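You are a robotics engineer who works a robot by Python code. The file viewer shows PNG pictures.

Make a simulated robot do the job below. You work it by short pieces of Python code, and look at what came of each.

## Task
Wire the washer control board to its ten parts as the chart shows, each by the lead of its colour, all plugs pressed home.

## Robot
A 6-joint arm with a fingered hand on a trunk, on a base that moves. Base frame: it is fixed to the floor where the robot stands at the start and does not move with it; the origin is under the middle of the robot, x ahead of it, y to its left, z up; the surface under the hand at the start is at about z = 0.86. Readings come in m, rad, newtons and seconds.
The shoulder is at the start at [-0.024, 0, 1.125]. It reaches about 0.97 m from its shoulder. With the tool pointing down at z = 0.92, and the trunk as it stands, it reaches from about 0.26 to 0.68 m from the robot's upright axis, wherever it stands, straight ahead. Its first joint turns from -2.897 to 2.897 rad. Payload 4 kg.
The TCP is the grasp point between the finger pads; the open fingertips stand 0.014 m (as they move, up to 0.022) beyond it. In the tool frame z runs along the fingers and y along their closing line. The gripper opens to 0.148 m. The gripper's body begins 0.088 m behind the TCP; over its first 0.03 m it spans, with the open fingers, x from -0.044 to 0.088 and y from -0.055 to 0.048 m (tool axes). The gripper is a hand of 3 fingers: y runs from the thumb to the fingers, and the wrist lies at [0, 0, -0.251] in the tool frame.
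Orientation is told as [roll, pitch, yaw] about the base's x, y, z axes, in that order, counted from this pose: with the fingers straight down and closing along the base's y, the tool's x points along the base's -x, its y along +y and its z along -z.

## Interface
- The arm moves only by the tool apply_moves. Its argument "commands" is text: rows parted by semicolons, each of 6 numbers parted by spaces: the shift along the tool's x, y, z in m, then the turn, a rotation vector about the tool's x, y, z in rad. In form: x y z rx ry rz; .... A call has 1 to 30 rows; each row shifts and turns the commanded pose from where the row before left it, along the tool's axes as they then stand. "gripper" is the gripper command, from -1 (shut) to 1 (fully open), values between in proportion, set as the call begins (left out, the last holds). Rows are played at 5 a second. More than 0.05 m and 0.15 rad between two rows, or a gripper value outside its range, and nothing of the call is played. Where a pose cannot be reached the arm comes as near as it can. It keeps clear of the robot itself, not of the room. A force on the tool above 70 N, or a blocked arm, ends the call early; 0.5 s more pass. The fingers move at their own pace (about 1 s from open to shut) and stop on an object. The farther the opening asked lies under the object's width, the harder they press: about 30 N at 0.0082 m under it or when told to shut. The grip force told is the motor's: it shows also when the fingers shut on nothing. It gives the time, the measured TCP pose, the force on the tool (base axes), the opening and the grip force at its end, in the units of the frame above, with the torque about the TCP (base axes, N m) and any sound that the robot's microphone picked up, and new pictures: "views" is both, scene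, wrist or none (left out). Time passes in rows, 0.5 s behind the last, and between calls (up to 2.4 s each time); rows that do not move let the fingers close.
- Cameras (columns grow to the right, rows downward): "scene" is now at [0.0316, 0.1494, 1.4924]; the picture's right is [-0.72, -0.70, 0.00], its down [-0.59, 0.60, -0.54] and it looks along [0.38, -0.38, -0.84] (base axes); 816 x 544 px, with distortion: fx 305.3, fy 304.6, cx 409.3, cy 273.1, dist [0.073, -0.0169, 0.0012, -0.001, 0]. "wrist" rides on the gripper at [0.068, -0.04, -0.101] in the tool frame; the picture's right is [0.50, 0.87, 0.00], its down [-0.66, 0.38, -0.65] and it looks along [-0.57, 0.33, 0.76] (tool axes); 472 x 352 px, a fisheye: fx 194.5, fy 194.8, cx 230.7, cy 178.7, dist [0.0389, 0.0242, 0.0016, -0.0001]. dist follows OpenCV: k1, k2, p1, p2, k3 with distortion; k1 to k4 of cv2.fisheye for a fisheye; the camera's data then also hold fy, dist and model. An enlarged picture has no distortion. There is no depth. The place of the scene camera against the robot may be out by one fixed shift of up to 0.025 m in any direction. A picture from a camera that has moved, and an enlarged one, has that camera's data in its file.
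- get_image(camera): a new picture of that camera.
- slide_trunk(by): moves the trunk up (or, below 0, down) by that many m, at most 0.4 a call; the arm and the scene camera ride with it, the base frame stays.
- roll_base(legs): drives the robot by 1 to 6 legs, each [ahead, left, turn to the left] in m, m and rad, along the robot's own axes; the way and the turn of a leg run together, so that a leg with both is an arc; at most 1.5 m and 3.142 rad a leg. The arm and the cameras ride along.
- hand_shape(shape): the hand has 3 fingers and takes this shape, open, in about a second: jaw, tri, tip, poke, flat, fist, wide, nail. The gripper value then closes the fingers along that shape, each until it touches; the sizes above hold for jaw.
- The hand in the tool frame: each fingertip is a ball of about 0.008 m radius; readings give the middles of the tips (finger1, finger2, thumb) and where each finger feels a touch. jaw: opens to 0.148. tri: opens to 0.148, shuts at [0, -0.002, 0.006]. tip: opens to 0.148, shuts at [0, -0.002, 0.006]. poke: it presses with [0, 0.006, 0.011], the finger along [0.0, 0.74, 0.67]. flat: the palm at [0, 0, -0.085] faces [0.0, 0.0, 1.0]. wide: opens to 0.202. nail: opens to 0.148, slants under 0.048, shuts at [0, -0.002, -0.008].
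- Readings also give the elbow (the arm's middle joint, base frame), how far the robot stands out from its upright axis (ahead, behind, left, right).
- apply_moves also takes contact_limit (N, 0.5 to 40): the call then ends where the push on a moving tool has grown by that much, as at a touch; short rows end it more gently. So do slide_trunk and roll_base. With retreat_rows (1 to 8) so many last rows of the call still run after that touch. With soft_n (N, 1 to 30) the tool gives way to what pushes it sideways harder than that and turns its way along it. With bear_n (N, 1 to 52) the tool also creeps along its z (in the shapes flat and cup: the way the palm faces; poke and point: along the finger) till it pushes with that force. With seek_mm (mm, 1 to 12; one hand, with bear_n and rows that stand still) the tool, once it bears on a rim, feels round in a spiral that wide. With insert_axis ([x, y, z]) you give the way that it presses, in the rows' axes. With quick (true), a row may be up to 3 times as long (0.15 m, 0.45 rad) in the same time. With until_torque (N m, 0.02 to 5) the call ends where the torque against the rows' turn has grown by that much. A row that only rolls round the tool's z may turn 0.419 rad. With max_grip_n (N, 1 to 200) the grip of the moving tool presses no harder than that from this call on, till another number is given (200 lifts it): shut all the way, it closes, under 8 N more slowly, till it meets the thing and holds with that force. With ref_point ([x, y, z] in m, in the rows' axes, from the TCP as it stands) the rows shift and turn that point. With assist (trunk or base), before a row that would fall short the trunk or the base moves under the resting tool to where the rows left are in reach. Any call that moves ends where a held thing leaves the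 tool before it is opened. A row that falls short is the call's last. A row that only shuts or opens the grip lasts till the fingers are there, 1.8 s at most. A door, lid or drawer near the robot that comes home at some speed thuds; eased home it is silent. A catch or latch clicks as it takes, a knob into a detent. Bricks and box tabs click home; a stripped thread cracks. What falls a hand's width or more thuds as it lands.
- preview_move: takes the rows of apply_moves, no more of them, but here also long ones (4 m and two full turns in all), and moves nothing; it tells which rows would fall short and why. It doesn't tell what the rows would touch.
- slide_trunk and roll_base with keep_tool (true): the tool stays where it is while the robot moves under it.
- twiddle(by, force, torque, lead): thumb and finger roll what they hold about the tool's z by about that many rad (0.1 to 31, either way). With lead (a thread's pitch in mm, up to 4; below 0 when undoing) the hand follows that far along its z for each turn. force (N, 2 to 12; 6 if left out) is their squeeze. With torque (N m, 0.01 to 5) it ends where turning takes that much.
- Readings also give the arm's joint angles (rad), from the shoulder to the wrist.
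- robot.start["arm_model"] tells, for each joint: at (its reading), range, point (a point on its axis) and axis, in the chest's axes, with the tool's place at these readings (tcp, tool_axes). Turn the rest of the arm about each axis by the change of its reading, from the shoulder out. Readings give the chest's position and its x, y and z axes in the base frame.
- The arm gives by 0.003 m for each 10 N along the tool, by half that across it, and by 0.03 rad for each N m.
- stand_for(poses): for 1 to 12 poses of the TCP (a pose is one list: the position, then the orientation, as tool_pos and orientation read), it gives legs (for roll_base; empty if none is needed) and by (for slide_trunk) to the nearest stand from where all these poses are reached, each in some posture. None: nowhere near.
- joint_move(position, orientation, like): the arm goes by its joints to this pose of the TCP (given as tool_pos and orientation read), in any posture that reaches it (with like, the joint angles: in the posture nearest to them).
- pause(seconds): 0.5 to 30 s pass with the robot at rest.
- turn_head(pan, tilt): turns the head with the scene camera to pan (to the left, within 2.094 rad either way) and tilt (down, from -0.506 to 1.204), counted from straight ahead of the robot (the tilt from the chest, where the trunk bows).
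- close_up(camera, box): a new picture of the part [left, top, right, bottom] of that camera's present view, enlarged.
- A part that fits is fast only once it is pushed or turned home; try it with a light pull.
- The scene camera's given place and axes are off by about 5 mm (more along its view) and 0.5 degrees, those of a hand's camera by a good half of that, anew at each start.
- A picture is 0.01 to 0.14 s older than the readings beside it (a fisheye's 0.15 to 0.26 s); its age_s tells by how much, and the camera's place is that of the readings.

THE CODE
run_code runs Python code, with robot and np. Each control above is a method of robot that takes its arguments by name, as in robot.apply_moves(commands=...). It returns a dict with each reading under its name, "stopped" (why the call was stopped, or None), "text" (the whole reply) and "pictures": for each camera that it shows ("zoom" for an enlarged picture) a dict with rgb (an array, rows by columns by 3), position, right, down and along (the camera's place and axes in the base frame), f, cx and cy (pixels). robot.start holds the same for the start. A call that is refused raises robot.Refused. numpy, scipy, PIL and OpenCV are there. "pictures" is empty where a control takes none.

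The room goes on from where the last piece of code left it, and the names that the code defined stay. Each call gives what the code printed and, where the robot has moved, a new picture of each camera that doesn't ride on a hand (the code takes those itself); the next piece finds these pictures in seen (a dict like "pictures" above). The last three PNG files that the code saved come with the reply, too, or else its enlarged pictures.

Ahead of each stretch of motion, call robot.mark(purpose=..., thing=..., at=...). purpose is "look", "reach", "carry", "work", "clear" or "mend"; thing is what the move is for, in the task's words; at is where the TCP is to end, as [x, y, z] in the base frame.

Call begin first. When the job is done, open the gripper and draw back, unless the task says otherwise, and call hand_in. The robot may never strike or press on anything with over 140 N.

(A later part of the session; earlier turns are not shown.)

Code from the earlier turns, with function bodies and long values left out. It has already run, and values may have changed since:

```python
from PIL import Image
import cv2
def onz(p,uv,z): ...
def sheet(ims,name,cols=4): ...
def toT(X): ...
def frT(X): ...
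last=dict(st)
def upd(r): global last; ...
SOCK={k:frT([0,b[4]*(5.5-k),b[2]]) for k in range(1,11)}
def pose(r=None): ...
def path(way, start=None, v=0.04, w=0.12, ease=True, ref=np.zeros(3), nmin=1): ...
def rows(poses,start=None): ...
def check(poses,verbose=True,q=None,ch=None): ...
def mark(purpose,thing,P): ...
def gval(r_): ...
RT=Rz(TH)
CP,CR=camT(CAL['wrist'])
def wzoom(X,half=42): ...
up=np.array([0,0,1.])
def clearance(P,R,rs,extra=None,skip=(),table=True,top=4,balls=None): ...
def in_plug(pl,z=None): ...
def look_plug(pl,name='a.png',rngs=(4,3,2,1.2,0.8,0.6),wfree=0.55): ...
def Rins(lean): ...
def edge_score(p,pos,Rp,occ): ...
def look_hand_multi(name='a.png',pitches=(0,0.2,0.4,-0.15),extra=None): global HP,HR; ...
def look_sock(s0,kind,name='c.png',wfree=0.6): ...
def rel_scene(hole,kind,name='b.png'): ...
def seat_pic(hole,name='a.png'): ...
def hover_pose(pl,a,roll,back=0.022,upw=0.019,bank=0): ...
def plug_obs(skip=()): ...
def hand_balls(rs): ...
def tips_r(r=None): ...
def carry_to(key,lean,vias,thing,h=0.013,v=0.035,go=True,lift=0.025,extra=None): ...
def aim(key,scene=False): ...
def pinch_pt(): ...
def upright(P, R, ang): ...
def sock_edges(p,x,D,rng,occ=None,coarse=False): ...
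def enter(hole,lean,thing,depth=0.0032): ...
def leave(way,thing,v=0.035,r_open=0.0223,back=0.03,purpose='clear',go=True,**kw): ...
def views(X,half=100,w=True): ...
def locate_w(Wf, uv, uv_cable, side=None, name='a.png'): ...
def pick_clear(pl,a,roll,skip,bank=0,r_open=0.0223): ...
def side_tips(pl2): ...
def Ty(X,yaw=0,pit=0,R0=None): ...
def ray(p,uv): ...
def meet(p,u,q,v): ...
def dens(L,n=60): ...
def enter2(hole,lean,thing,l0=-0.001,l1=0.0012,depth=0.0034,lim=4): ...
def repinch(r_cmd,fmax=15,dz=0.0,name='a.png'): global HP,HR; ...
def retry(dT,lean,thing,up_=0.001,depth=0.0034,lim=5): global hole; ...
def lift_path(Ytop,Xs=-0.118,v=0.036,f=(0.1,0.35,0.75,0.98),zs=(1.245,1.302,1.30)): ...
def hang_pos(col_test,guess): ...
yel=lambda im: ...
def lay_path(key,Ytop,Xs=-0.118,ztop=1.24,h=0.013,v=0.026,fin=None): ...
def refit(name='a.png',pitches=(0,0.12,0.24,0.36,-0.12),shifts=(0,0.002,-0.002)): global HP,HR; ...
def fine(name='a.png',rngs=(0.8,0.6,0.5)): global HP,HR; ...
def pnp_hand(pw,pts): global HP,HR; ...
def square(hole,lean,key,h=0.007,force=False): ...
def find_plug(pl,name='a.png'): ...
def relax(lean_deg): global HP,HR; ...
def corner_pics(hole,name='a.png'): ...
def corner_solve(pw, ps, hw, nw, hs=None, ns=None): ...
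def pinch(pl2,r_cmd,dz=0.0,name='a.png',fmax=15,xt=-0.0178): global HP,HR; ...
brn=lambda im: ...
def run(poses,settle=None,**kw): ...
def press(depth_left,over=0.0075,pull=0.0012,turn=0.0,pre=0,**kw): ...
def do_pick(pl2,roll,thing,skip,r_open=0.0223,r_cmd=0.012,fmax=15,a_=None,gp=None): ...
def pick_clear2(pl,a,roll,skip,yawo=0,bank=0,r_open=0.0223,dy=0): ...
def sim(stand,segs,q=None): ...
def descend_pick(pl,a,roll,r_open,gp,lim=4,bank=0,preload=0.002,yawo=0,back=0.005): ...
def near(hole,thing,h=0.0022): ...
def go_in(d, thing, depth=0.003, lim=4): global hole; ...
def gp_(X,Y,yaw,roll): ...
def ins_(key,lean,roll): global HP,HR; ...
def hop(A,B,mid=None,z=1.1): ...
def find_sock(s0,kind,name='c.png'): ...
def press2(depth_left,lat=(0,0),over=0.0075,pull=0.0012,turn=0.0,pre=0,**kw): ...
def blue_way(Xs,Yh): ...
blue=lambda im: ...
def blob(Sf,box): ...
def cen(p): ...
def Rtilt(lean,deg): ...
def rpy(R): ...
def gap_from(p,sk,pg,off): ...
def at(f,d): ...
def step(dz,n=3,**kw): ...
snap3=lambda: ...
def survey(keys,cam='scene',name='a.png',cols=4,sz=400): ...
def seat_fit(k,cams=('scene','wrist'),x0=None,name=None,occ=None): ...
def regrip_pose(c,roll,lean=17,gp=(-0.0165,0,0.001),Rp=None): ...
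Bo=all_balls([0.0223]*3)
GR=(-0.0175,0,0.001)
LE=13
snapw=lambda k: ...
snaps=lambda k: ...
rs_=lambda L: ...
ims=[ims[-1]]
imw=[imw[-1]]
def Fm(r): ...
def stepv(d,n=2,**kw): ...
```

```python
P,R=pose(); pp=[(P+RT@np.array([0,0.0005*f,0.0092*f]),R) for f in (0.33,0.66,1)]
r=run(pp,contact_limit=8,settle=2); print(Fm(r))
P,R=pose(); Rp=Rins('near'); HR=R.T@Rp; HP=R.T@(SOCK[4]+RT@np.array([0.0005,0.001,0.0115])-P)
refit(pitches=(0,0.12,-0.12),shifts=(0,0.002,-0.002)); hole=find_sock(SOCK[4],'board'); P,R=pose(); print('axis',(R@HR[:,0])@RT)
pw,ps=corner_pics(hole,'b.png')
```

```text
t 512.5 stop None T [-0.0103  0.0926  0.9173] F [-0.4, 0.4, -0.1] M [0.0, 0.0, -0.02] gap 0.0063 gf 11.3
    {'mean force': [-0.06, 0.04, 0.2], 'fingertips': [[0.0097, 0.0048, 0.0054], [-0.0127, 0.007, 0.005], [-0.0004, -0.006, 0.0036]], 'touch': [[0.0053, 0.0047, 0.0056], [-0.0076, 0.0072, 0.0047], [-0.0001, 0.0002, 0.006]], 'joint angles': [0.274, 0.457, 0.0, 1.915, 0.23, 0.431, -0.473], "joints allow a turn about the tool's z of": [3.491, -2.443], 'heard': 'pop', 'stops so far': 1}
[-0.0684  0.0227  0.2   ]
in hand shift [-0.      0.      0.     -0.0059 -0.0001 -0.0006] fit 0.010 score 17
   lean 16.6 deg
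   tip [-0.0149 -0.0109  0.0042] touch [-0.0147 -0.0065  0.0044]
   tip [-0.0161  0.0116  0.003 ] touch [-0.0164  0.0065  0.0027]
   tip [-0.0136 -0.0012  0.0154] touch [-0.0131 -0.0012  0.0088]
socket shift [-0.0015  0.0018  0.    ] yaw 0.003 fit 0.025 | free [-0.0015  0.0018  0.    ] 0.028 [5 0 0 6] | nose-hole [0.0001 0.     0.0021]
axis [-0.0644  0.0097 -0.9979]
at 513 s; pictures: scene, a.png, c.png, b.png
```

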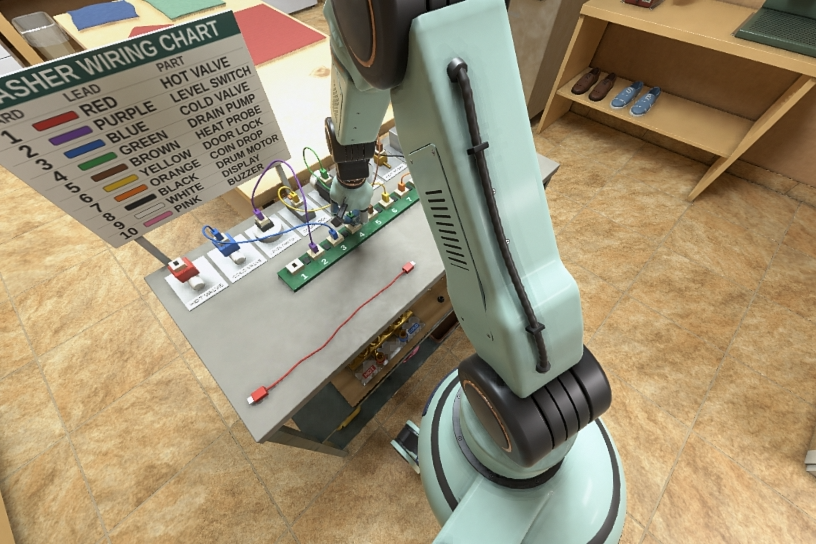

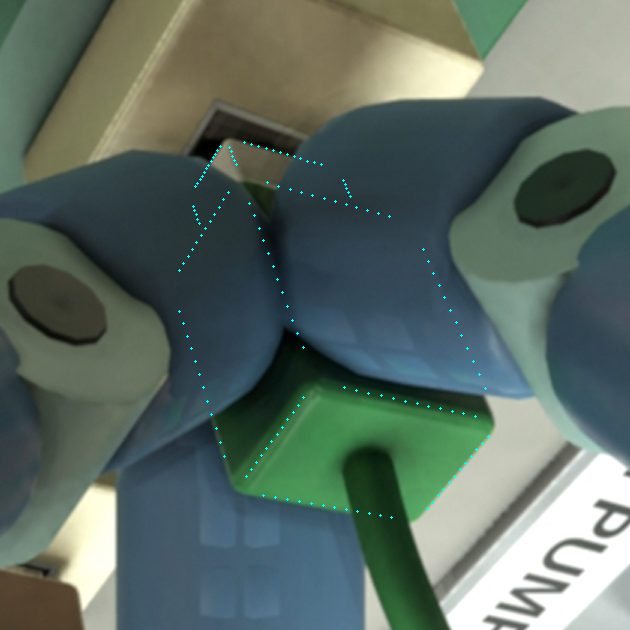

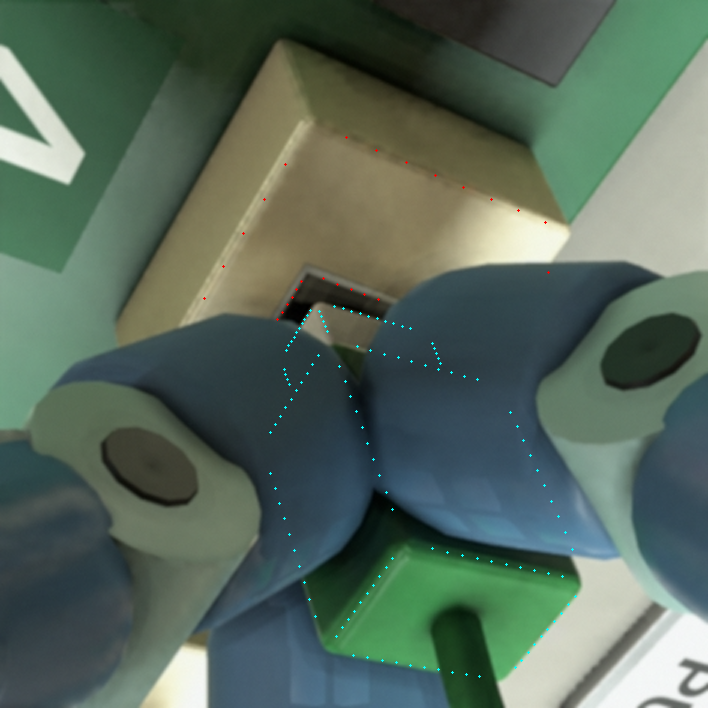

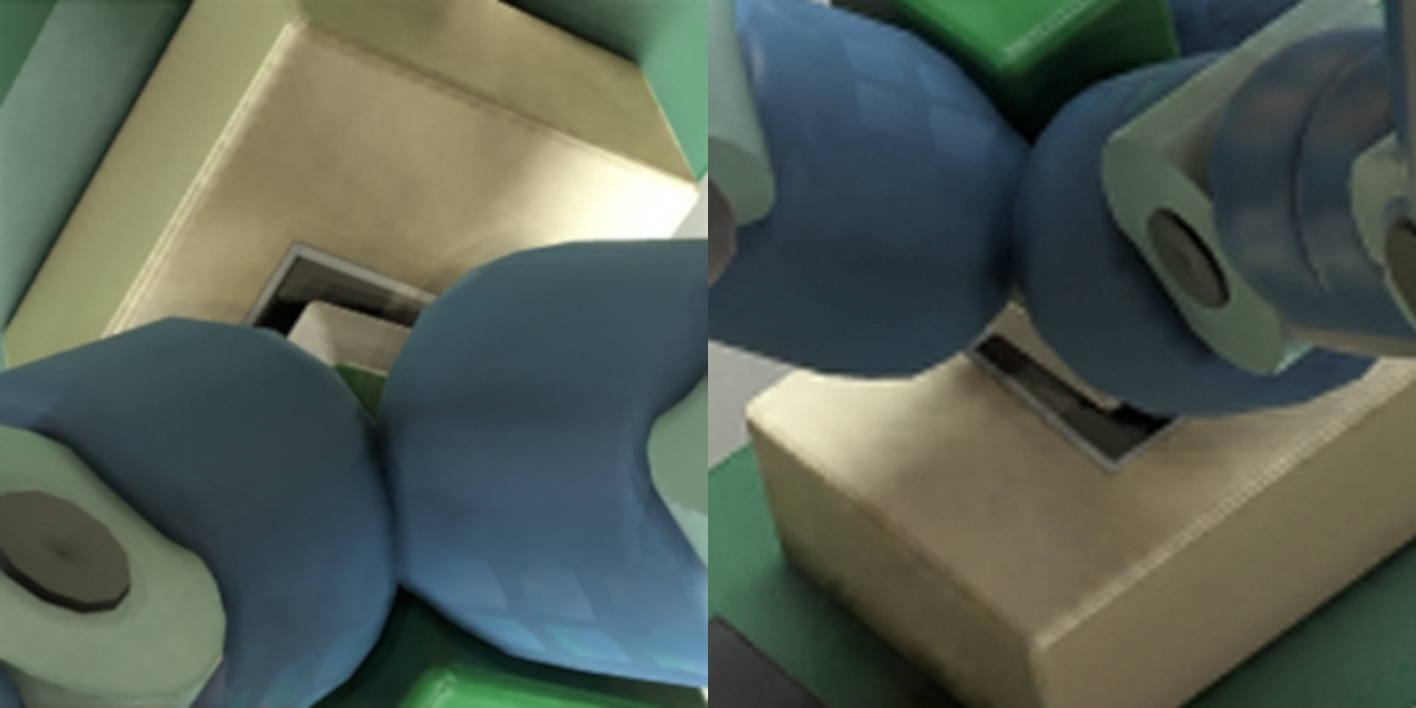

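```python
d=corner_solve(pw,ps,(300,256),(314,301),(1115,461),(1113,408))
def top_px(k):
    # the plug's top relative to the socket, as a height reading from the scene camera
    return snaps(k)
mark('mend','green lead',pose()[0]-up*0.011)
ims=[snaps(4)]; imw=[snapw(4)]
r=stepv((-0.0002,0.0002,-0.0045),contact_limit=6); ims.append(snaps(4)); imw.append(snapw(4))
Image.fromarray(np.vstack([rs_(ims),rs_(imw)])).save('a.png')
```

```text
wrist [ 2.3507 -2.4168  0.    ] scene [ 3.3805 -2.6809  0.    ] height 3.056970118388923 -> [ 0.7868 -0.9219  3.057 ]
d [-0.2  0.2 -4.5] F [ 0.2 -0.   1.3] T [-0.0101  0.0938  0.9137] gf 11.2 None None
at 514 s; pictures: scene, a.png
```

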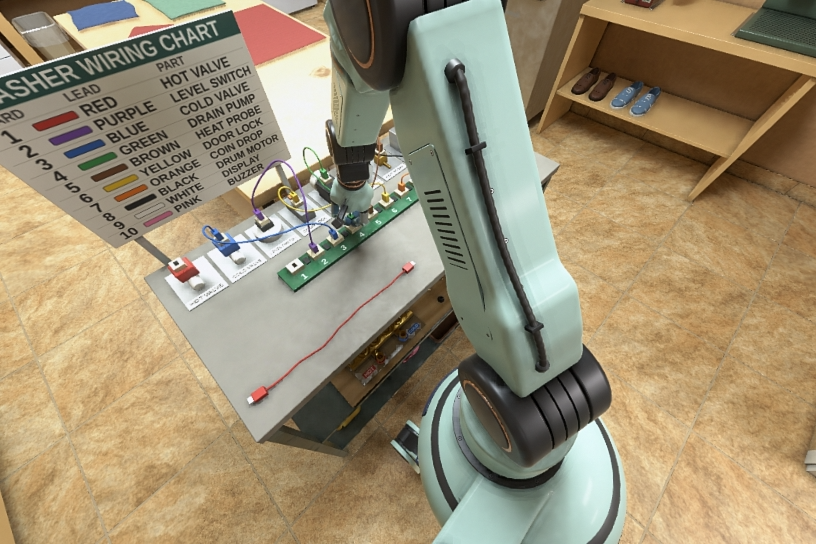

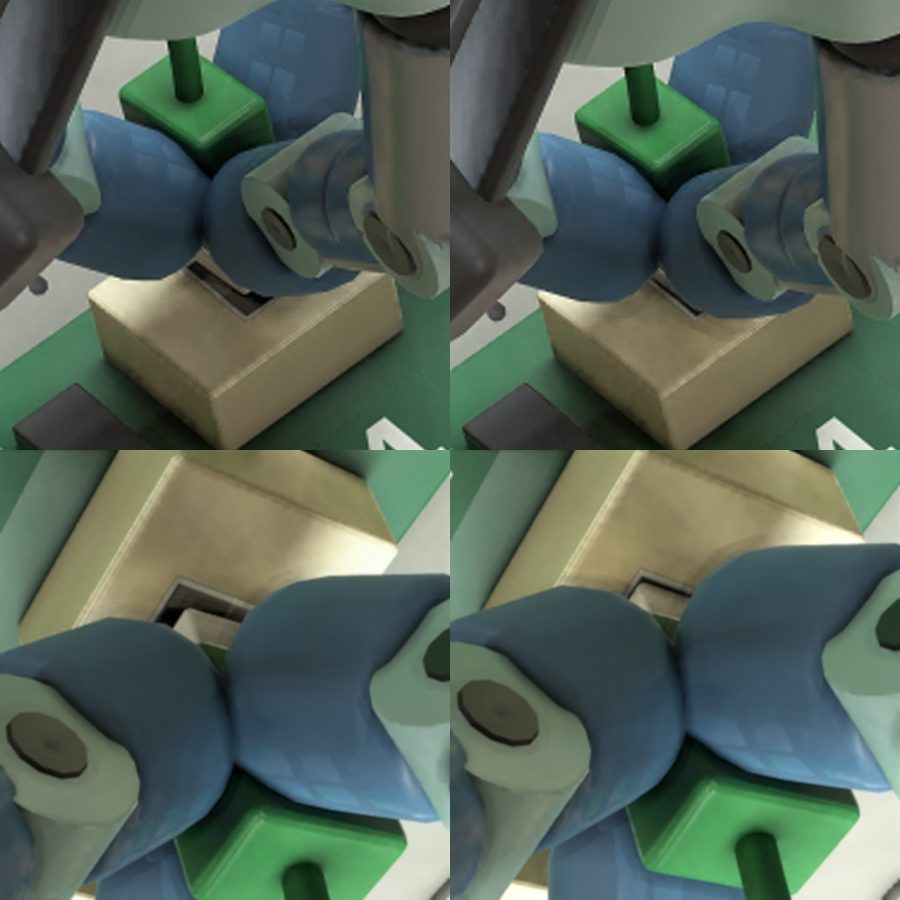

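```python
def track(im,tp):
    out=[]
    for t in tp:
        m=cv2.matchTemplate(cv2.resize(im,None,fx=2,fy=2,interpolation=cv2.INTER_CUBIC),cv2.resize(t,None,fx=2,fy=2,interpolation=cv2.INTER_CUBIC),cv2.TM_CCOEFF_NORMED); out.append(np.array(cv2.minMaxLoc(m)[3])/2)
    return out[0]-out[1]
i0=ims[-1]; tp=[i0[98:150,120:235].copy(),i0[335:398,150:240].copy()]; u0=track(i0,tp)
print('clear',track(ims[0],tp)-u0); ims=[i0]; imw=[imw[-1]]
for i in range(8):
    r=stepv((0,0,-0.002),max_grip_n=16); ims.append(snaps(4)); imw.append(snapw(4)); print('    px',track(ims[-1],tp)-u0)
    if Fm(r)[2]>13.5 or r['stopped']: break
Image.fromarray(np.vstack([rs_(ims[-4:]),rs_(imw[-4:])])).save('a.png')
```

```text
clear [ -6.  -20.5]
d [ 0.  0. -2.] F [ 0.1 -0.6  2.1] T [-0.0096  0.0939  0.913 ] gf 13.0 None None
    px [-1.5  9.5]
d [ 0.  0. -2.] F [-0.6  0.   4.6] T [-0.0104  0.0946  0.9115] gf 16.0 None None
    px [-4.5 14.5]
d [ 0.  0. -2.] F [-0.2  0.9  6.3] T [-0.0108  0.0935  0.9093] gf 15.8 None None
    px [ 5.5 21.5]
d [ 0.  0. -2.] F [-1.3  0.   8.5] T [-0.0105  0.0947  0.9091] gf 16.2 None None
    px [ 2.  23.5]
d [ 0.  0. -2.] F [-2.1  0.2 11.3] T [-0.0101  0.0937  0.9085] gf 16.0 None None
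    px [ 3.5 26.5]
d [ 0.  0. -2.] F [-0.8  1.1  7.7] T [-0.0103  0.0928  0.9051] gf 16.0 snap None
    px [ 9.5 38.5]
d [ 0.  0. -2.] F [-1.7  1.6 11.2] T [-0.0113  0.0924  0.9045] gf 16.4 None None
    px [12. 43.]
d [ 0.  0. -2.] F [-3.4  1.  14.2] T [-0.0111  0.0924  0.9042] gf 16.1 None None
    px [11.5 43.5]
at 523 s; pictures: scene, a.png
```

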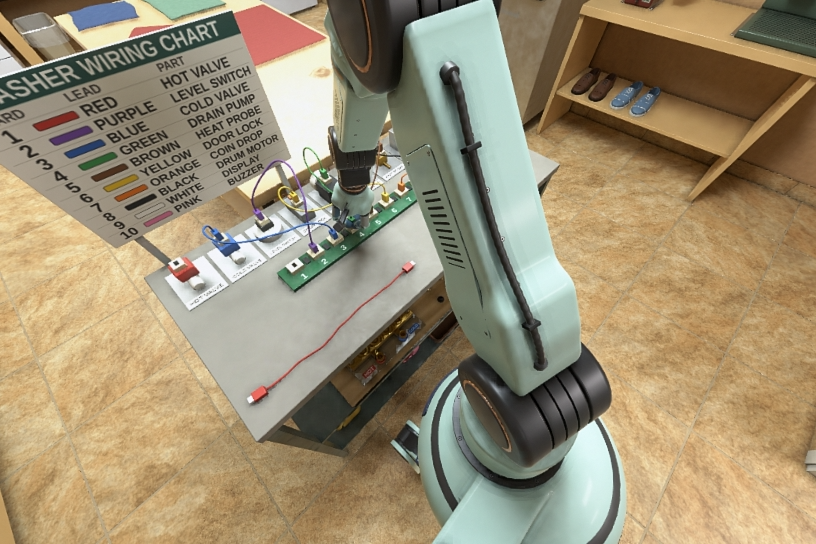

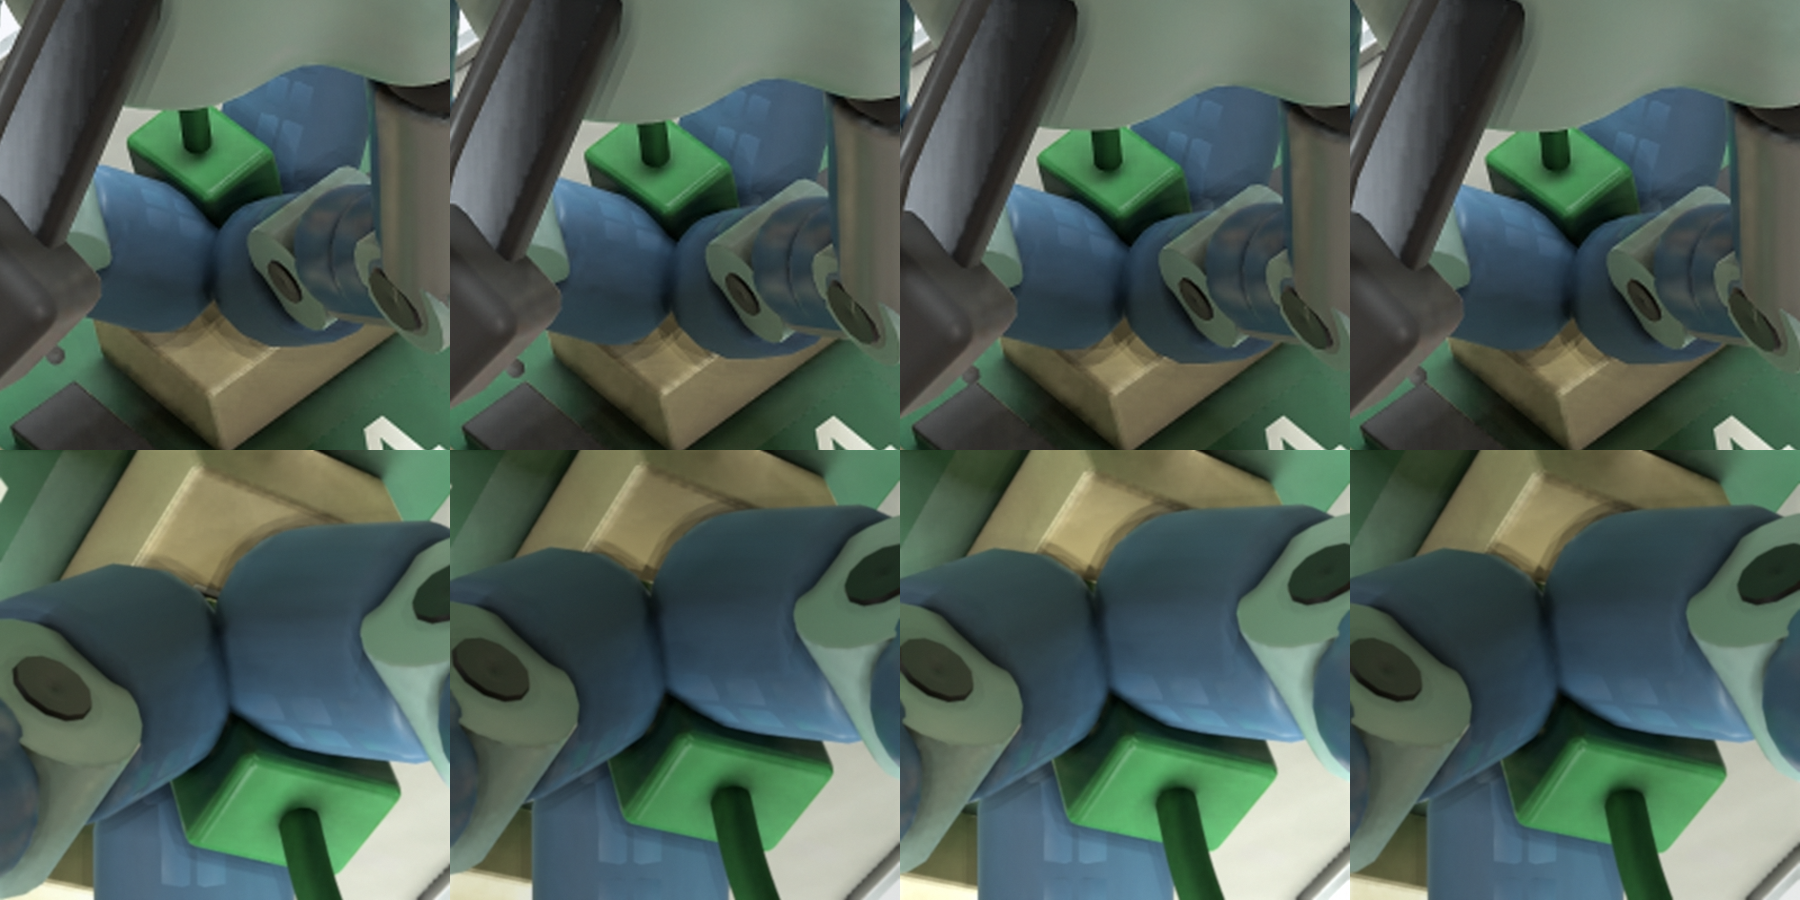

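```python
ims=[ims[-1]]; imw=[imw[-1]]
for dz in (0.0055,0.002,0.0015,0.0015,0.0012):
    r=stepv((0,0,dz)); ims.append(snaps(4)); imw.append(snapw(4)); u=track(ims[-1],tp)-u0; print('    px',u)
    if Fm(r)[2]<-3.8 or u[1]<33 or r['stopped']: break
Image.fromarray(np.vstack([rs_(ims[-4:]),rs_(imw[-4:])])).save('a.png')
```

```text
d [0.  0.  5.5] F [-3.3  0.3  3.3] T [-0.0109  0.0925  0.905 ] gf 16.4 None None
    px [12.  41.5]
d [0. 0. 2.] F [-1.6  2.   0. ] T [-0.0102  0.092   0.9032] gf 15.9 None None
    px [12.5 41. ]
d [0.  0.  1.5] F [-1.7  1.7  0.5] T [-0.0102  0.092   0.9032] gf 15.8 None None
    px [12.5 41. ]
d [0.  0.  1.5] F [-1.6  2.2 -3.8] T [-0.01    0.0918  0.9057] gf 15.7 None None
    px [10. 37.]
at 528 s; pictures: scene, a.png
```

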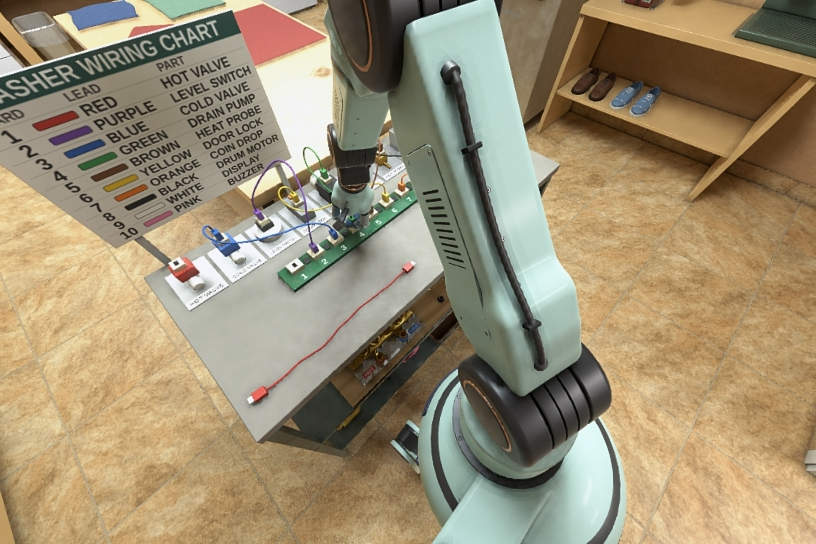

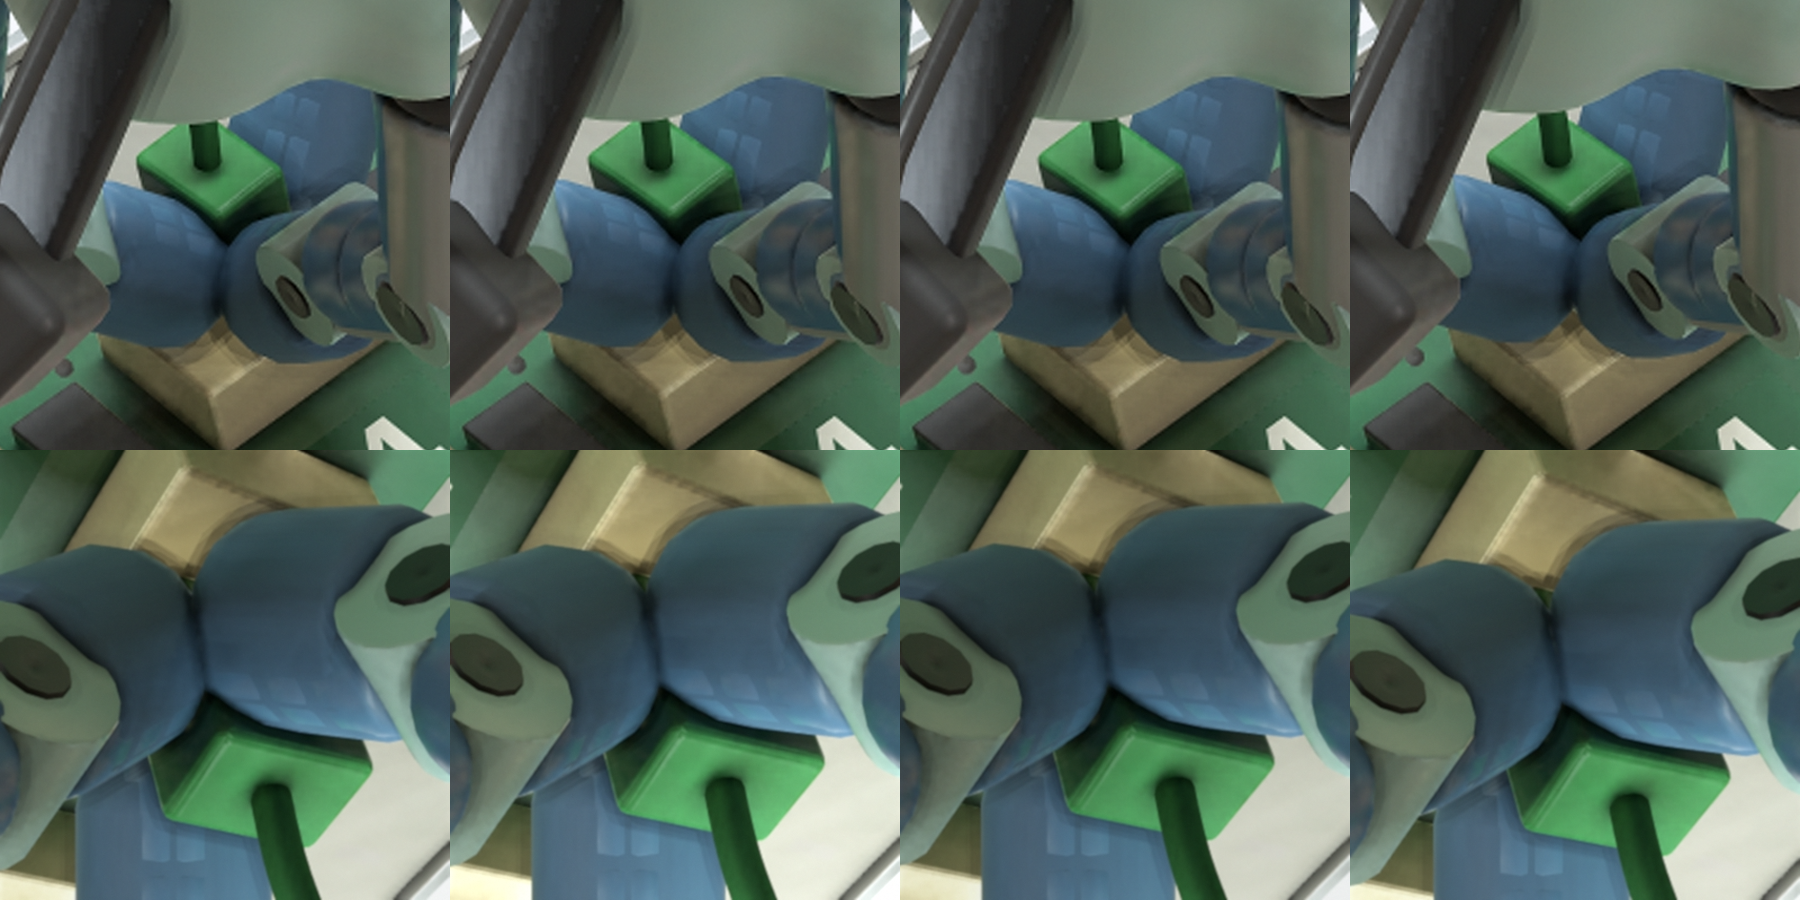

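```python
P,R=pose()
r=run([(P-up*d,R) for d in (0.0025,0.005,0.0075,0.0085,0.0085,0.0085)],contact_limit=22); print(Fm(r),'px',track(snaps(4),tp)-u0)
def next_regrip(c,thing,unload=0.004,back=0.032,lean=LE,roll=0,go=True):
    # open at rest, back out to the front, slide along the board and round the next plug
    P,R=pose(); Pg,Rg=regrip_pose(c,roll,lean,GR); X=RT[:,0]
    pp=[(P+up*unload*0.5,R),(P+up*unload,R),(P+up*unload,R)]; w0=pp[-1]; Pm=w0[0]-up*0.002
    pp+=path([(Pm-X*0.014+up*0.010,R),(Pm-X*back+up*0.016+(Pg-P)*0.12,R),(Pg-X*back+up*0.016-(Pg-P)*0.12,Rg),(Pg-X*0.02+up*0.013,Rg)],start=w0,v=0.018)
    Q,e=check(pp); cl=min(clearance(P_,R_,None,top=1,balls=Bo)[0] for P_,R_ in pp[4:]); print(cl)
    if go and e<0.002 and cl[0]>1.5:
        mark('mend',thing,Pg); run(pp,gripper=gval(0.0223))
    return pp
pp=next_regrip(SOCK[5]+up*0.002,'brown lead')
survey([4,5,6,7],'wrist','b.png'); survey([3,4,5,6],'scene','a.png')
```

```text
t 529.0 stop None T [-0.0102  0.0933  0.9039] F [-4.3, 1.1, 10.6] M [0.03, -0.06, 0.0] gap 0.0075 gf 15.7
    {'mean force': [-4.53, 1.11, 10.67], 'fingertips': [[0.0099, 0.0051, 0.0046], [-0.0134, 0.0075, 0.0037], [0.0, -0.0055, 0.0041]], 'touch': [[0.0052, 0.0052, 0.0051], [-0.0082, 0.0065, 0.004], [-0.0005, -0.0003, 0.0047]], 'joint angles': [0.274, 0.487, 0.0, 1.92, 0.251, 0.396, -0.492], "joints allow a turn about the tool's z of": [3.491, -2.443], 'stops so far': 1}
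[-4.6623 -0.1253 10.67  ] px [ 9.5 42. ]
n 11 ikerr 0.0000 max dq [0.04 0.03 0.   0.04 0.03 0.02 0.05] end q [ 0.41  0.46  0.    1.9   0.32  0.47 -0.68] min|q6| 0.39
(2.3, 'plug_4', 51)
t 531.8 stop None T [-0.0273  0.0288  0.9177] F [-0.1, -0.2, 0.4] M [0.0, 0.0, 0.02] gap 0.0291 gf 0.1
    {'mean force': [-0.12, -0.1, 0.09], 'fingertips': [[0.0189, 0.0113, 0.0057], [-0.0184, 0.0104, 0.0059], [-0.0002, -0.0217, 0.0056]], 'joint angles': [0.417, 0.471, 0.0, 1.901, 0.328, 0.461, -0.691], "joints allow a turn about the tool's z of": [3.665, -2.269], 'stops so far': 1}
at 532 s; pictures: scene, b.png, a.png
```

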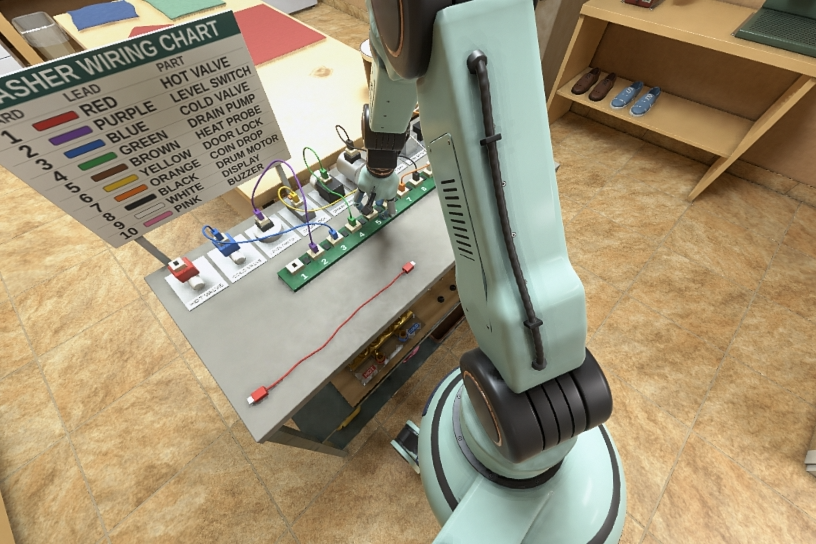

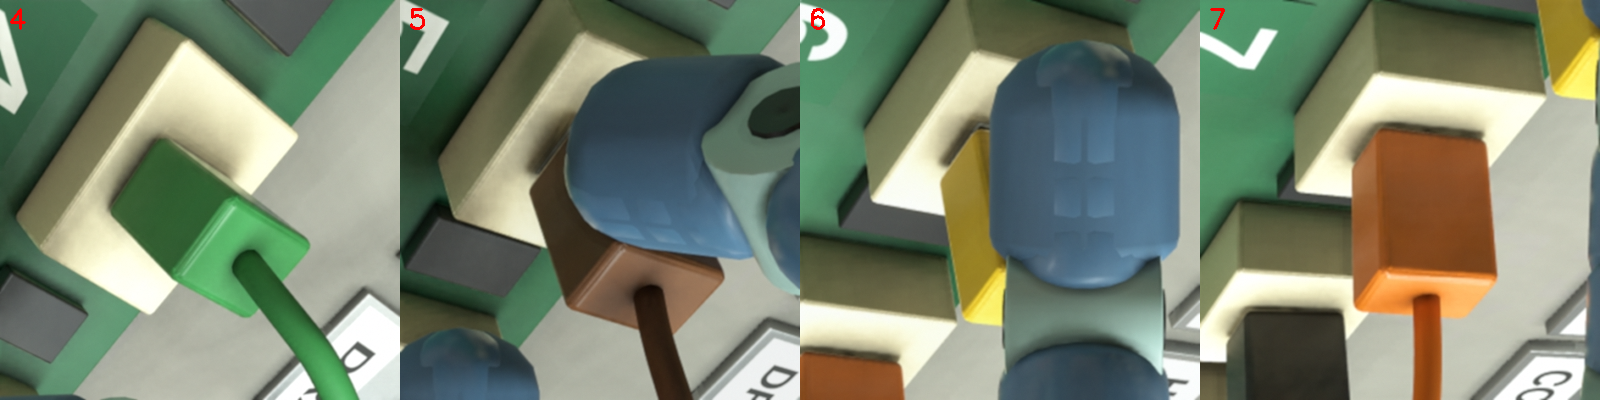

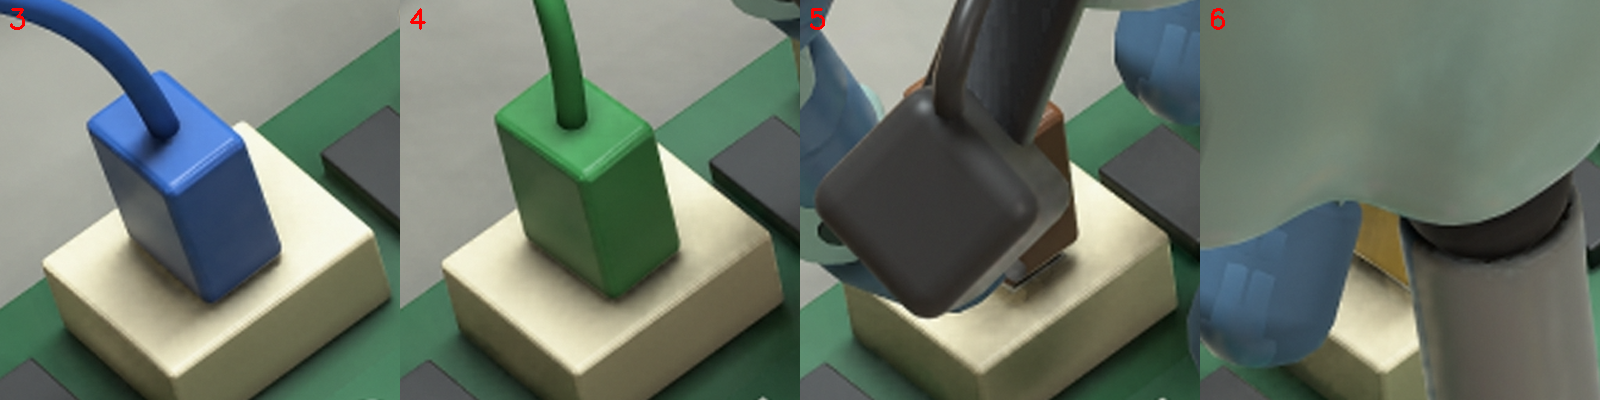

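```python
def sock_from_tile(k,nl,nr):
    P,R=pose(); c=SOCK[k]+up*0.008; pw=wzoom(c,max(8,0.027/np.linalg.norm(c-P-R@CP)*195)); k_=pw['rgb'].shape[0]/400
    A_=np.array([toT(v) for v in onz(pw,np.array([nl,nr])*k_,SOCK[k][2])]); c=A_.mean(0)+[0.0132,0,0]; print('width %.4f'%np.linalg.norm(A_[0]-A_[1]),'centre',c); return frT(c)
def repress(c,thing,lean=LE,roll=0,Rp=None,r_cmd=0.009,fwd=None):
    Pg,Rg=regrip_pose(c,roll,lean,GR,Rp=Rp); fwd=RT[:,0] if fwd is None else fwd
    pp=path([(Pg-fwd*0.007+up*0.005,Rg),(Pg,Rg)],v=0.007,ease=False)+[(Pg,Rg)]
    mark('mend',thing,Pg); r=run(pp,contact_limit=5)
    if r['stopped']: return r
    r=run([pose()]*3,gripper=gval(r_cmd),max_grip_n=16); P,R=pose(); tt=[None if t is None else (toT(P+R@np.array(t))-toT(c)).round(4) for t in r['touch']]; print('touch',tt)
    if sum(t is not None for t in tt)<2: print('no grip'); return r
    r=run([(P-up*d,R) for d in (0.002,0.004,0.006,0.008,0.0095,0.0105,0.0105,0.0105)],contact_limit=16); print('F',Fm(r),'sunk',(pose()[0]-P)@RT,r.get('heard')); return r
c5=sock_from_tile(5,(183,33),(55,215))
if np.linalg.norm(c5-SOCK[5])<0.005:
    r=repress(c5+up*0.002+RT[:,0]*0.0005,'brown lead')
    sheet([cv2.resize(i,(600,600),interpolation=cv2.INTER_CUBIC) for i in (snapw(5),snaps(5))],'a.png')
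```

```text
width 0.0329 centre [-0.0002  0.0323  0.8867]
t 533.0 stop None T [-0.0106  0.034   0.9103] F [0.5, -0.7, -0.5] M [0.01, 0.0, 0.0] gap 0.0291 gf 0.0
    {'fingertips': [[0.0189, 0.0113, 0.0057], [-0.0184, 0.0104, 0.0059], [-0.0002, -0.0217, 0.0056]], 'joint angles': [0.393, 0.513, 0.0, 1.845, 0.3, 0.475, -0.637], "joints allow a turn about the tool's z of": [3.665, -2.269], 'stops so far': 1}
t 535.0 stop None T [-0.0108  0.0339  0.91  ] F [-0.2, 0.7, 0.3] M [0.04, 0.01, -0.02] gap 0.0036 gf 11.0
    {'mean force': [-0.1, 0.2, 0.18], 'fingertips': [[0.0086, 0.0044, 0.0059], [-0.0153, 0.0072, 0.005], [-0.0002, -0.0038, 0.0053]], 'touch': [[0.0038, 0.0034, 0.0062], [-0.0088, 0.0074, 0.0053], [0.0, 0.0021, 0.0057]], 'joint angles': [0.393, 0.513, 0.0, 1.845, 0.302, 0.475, -0.637], "joints allow a turn about the tool's z of": [3.665, -2.269], 'stops so far': 1}
touch [array([-0.0064,  0.0054,  0.016 ]), array([-0.0027, -0.0072,  0.0177]), array([-0.0078,  0.0016,  0.0162])]
t 536.8 stop None T [-0.0114  0.0329  0.9045] F [-4.5, 3.2, 13.9] M [-0.05, -0.07, 0.06] gap 0.0047 gf 15.9
    {'mean force': [-4.02, 3.46, 12.99], 'fingertips': [[0.0086, 0.0034, 0.0045], [-0.0143, 0.0074, 0.0051], [-0.0002, -0.0028, 0.0036]], 'touch': [[0.0034, 0.0042, 0.0045], [-0.0091, 0.0074, 0.0048], [-0.0005, 0.0017, 0.0046]], 'joint angles': [0.393, 0.524, 0.0, 1.848, 0.314, 0.457, -0.653], "joints allow a turn about the tool's z of": [3.665, -2.269], 'stops so far': 1}
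F [-4.7908  2.2759 12.99  ] sunk [-0.0007 -0.001  -0.0055] None
at 537 s; pictures: scene, a.png
```

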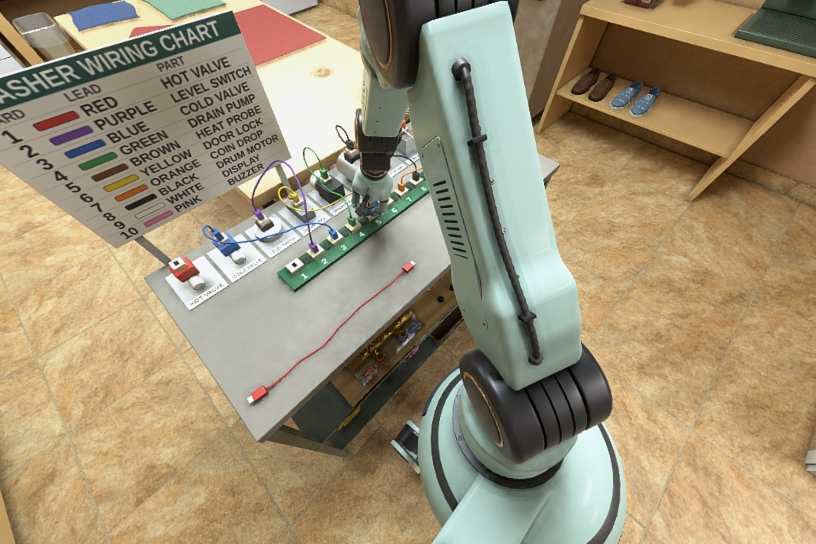

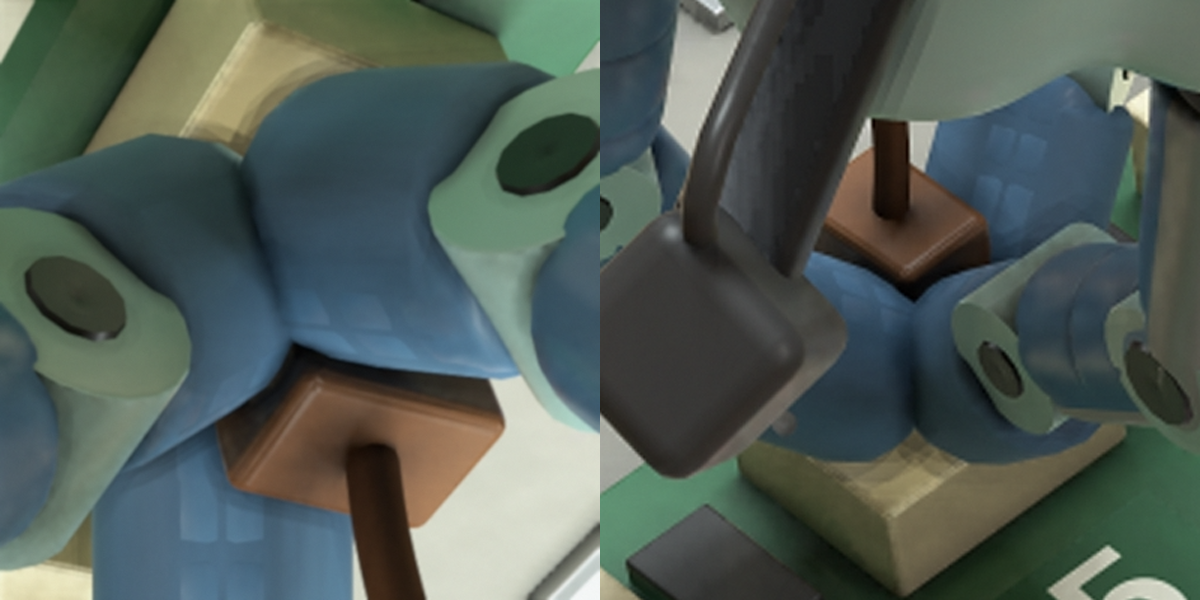

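```python
pp=next_regrip(SOCK[6]+up*0.002+RT[:,1]*0.001,'yellow lead',unload=0.005)
survey([5,6,7,8],'wrist','b.png'); survey([3,4,5,6],'scene','a.png')
```

```text
n 11 ikerr 0.0000 max dq [0.03 0.03 0.   0.04 0.02 0.03 0.04] end q [ 0.53  0.52  0.    1.8   0.35  0.54 -0.81] min|q6| 0.46
(3.4, 'plug_5', 51)
t 539.5 stop None T [-0.0284 -0.0295  0.9174] F [-0.3, 0.4, -0.8] M [-0.01, -0.04, 0.0] gap 0.0289 gf 0.1
    {'mean force': [0.0, -0.28, -0.22], 'fingertips': [[0.0187, 0.0103, 0.0066], [-0.019, 0.0109, 0.0049], [-0.0004, -0.0232, 0.0056]], 'joint angles': [0.524, 0.531, 0.0, 1.796, 0.353, 0.536, -0.801], "joints allow a turn about the tool's z of": [3.84, -2.094], 'stops so far': 1}
at 540 s; pictures: scene, b.png, a.png
```

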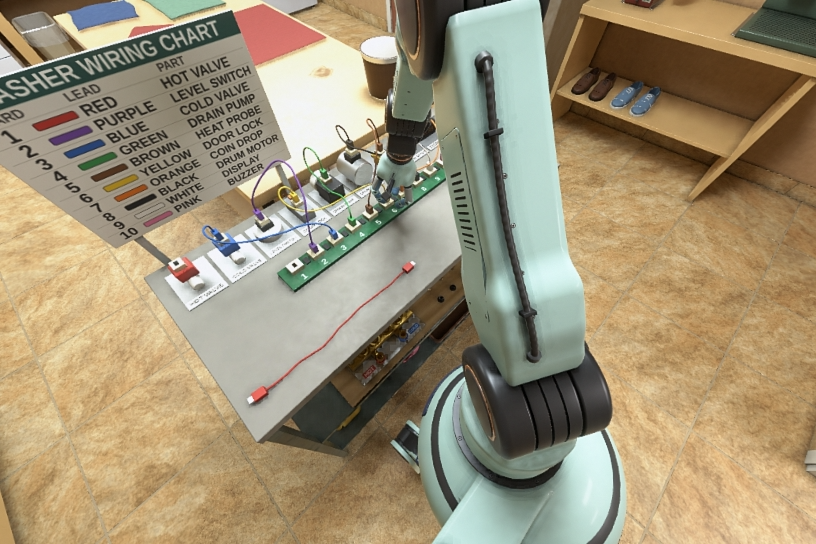

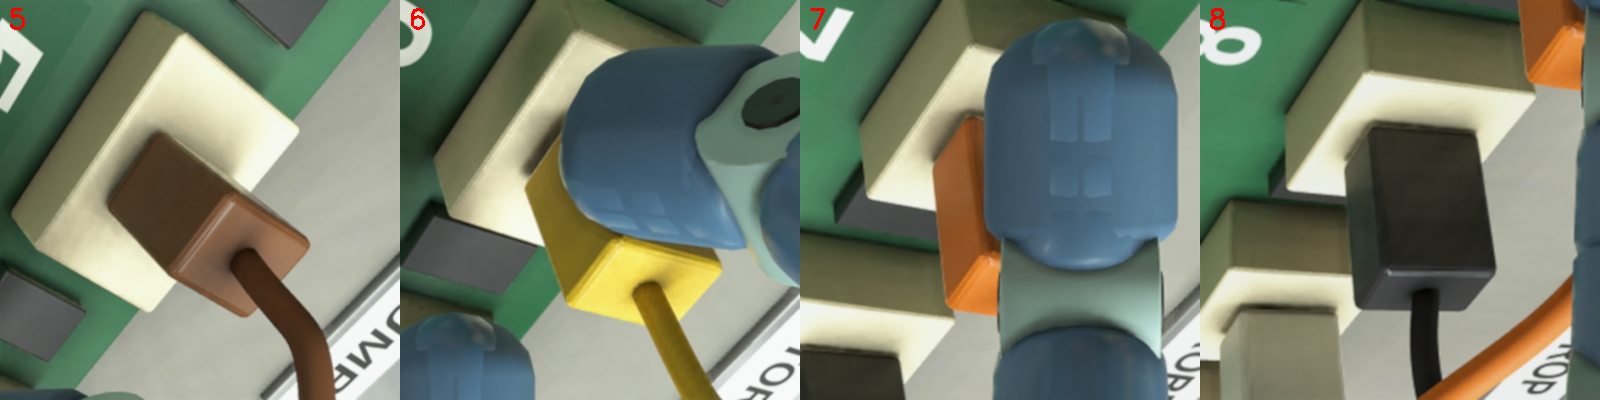

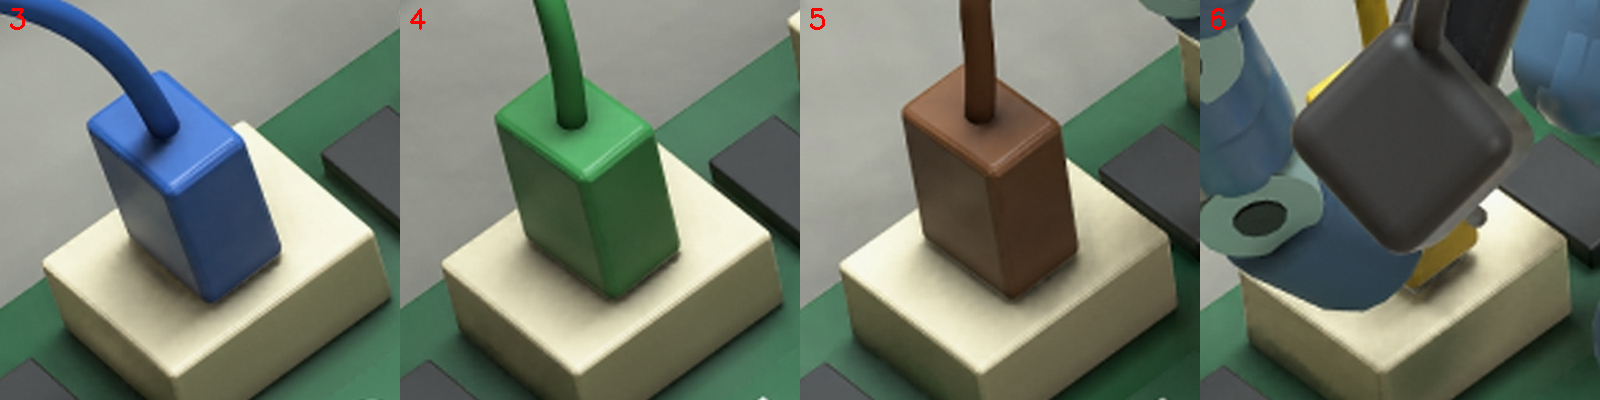

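```python
c6=sock_from_tile(6,(180,31),(52,214))
if np.linalg.norm(c6-SOCK[6])<0.005:
    r=repress(c6+up*0.002+RT[:,0]*0.002-RT[:,1]*0.0008,'yellow lead')
survey([7,8,9,10,'drum','heat','coin','display','buzzer','drain','door','level'],'wrist','b.png')
```

```text
width 0.0332 centre [-0.0007 -0.0274  0.8867]
t 541.0 stop None T [-0.0078 -0.0263  0.9091] F [0.9, 0.1, 1.0] M [0.03, -0.03, 0.04] gap 0.029 gf 0.0
    {'fingertips': [[0.0187, 0.0103, 0.0066], [-0.019, 0.0109, 0.0049], [-0.0004, -0.0232, 0.0056]], 'joint angles': [0.499, 0.574, 0.0, 1.738, 0.337, 0.534, -0.773], "joints allow a turn about the tool's z of": [3.665, -2.269], 'stops so far': 1}
t 542.9 stop None T [-0.0078 -0.0261  0.9088] F [0.0, 1.2, 0.1] M [-0.02, -0.02, -0.01] gap 0.0061 gf 10.8
    {'mean force': [0.08, 0.2, 0.15], 'fingertips': [[0.0098, 0.0046, 0.0061], [-0.0128, 0.0053, 0.0067], [-0.0006, -0.0074, 0.0051]], 'touch': [[0.0048, 0.005, 0.0059], [-0.008, 0.0059, 0.006], [0.0, -0.0011, 0.006]], 'joint angles': [0.499, 0.574, 0.0, 1.738, 0.337, 0.534, -0.773], "joints allow a turn about the tool's z of": [3.665, -2.269], 'stops so far': 1}
touch [array([-0.003 ,  0.0069,  0.0154]), array([-0.002 , -0.0059,  0.0156]), array([-0.0089,  0.0021,  0.014 ])]
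t 544.6 stop None T [-0.0083 -0.0279  0.9045] F [-2.1, 3.3, 12.7] M [-0.02, -0.07, 0.04] gap 0.0068 gf 16.2
    {'mean force': [-1.4, 3.73, 13.3], 'fingertips': [[0.0102, 0.004, 0.0053], [-0.0133, 0.0061, 0.0051], [0.0, -0.006, 0.0039]], 'touch': [[0.0052, 0.0036, 0.0046], [-0.0076, 0.0057, 0.0051], [0.0007, -0.0006, 0.006]], 'joint angles': [0.501, 0.581, 0.0, 1.742, 0.349, 0.52, -0.787], "joints allow a turn about the tool's z of": [3.665, -2.094], 'stops so far': 1}
F [-2.3351  3.228  13.3   ] sunk [-0.0005 -0.0018 -0.0043] None
at 545 s; pictures: scene, b.png
```

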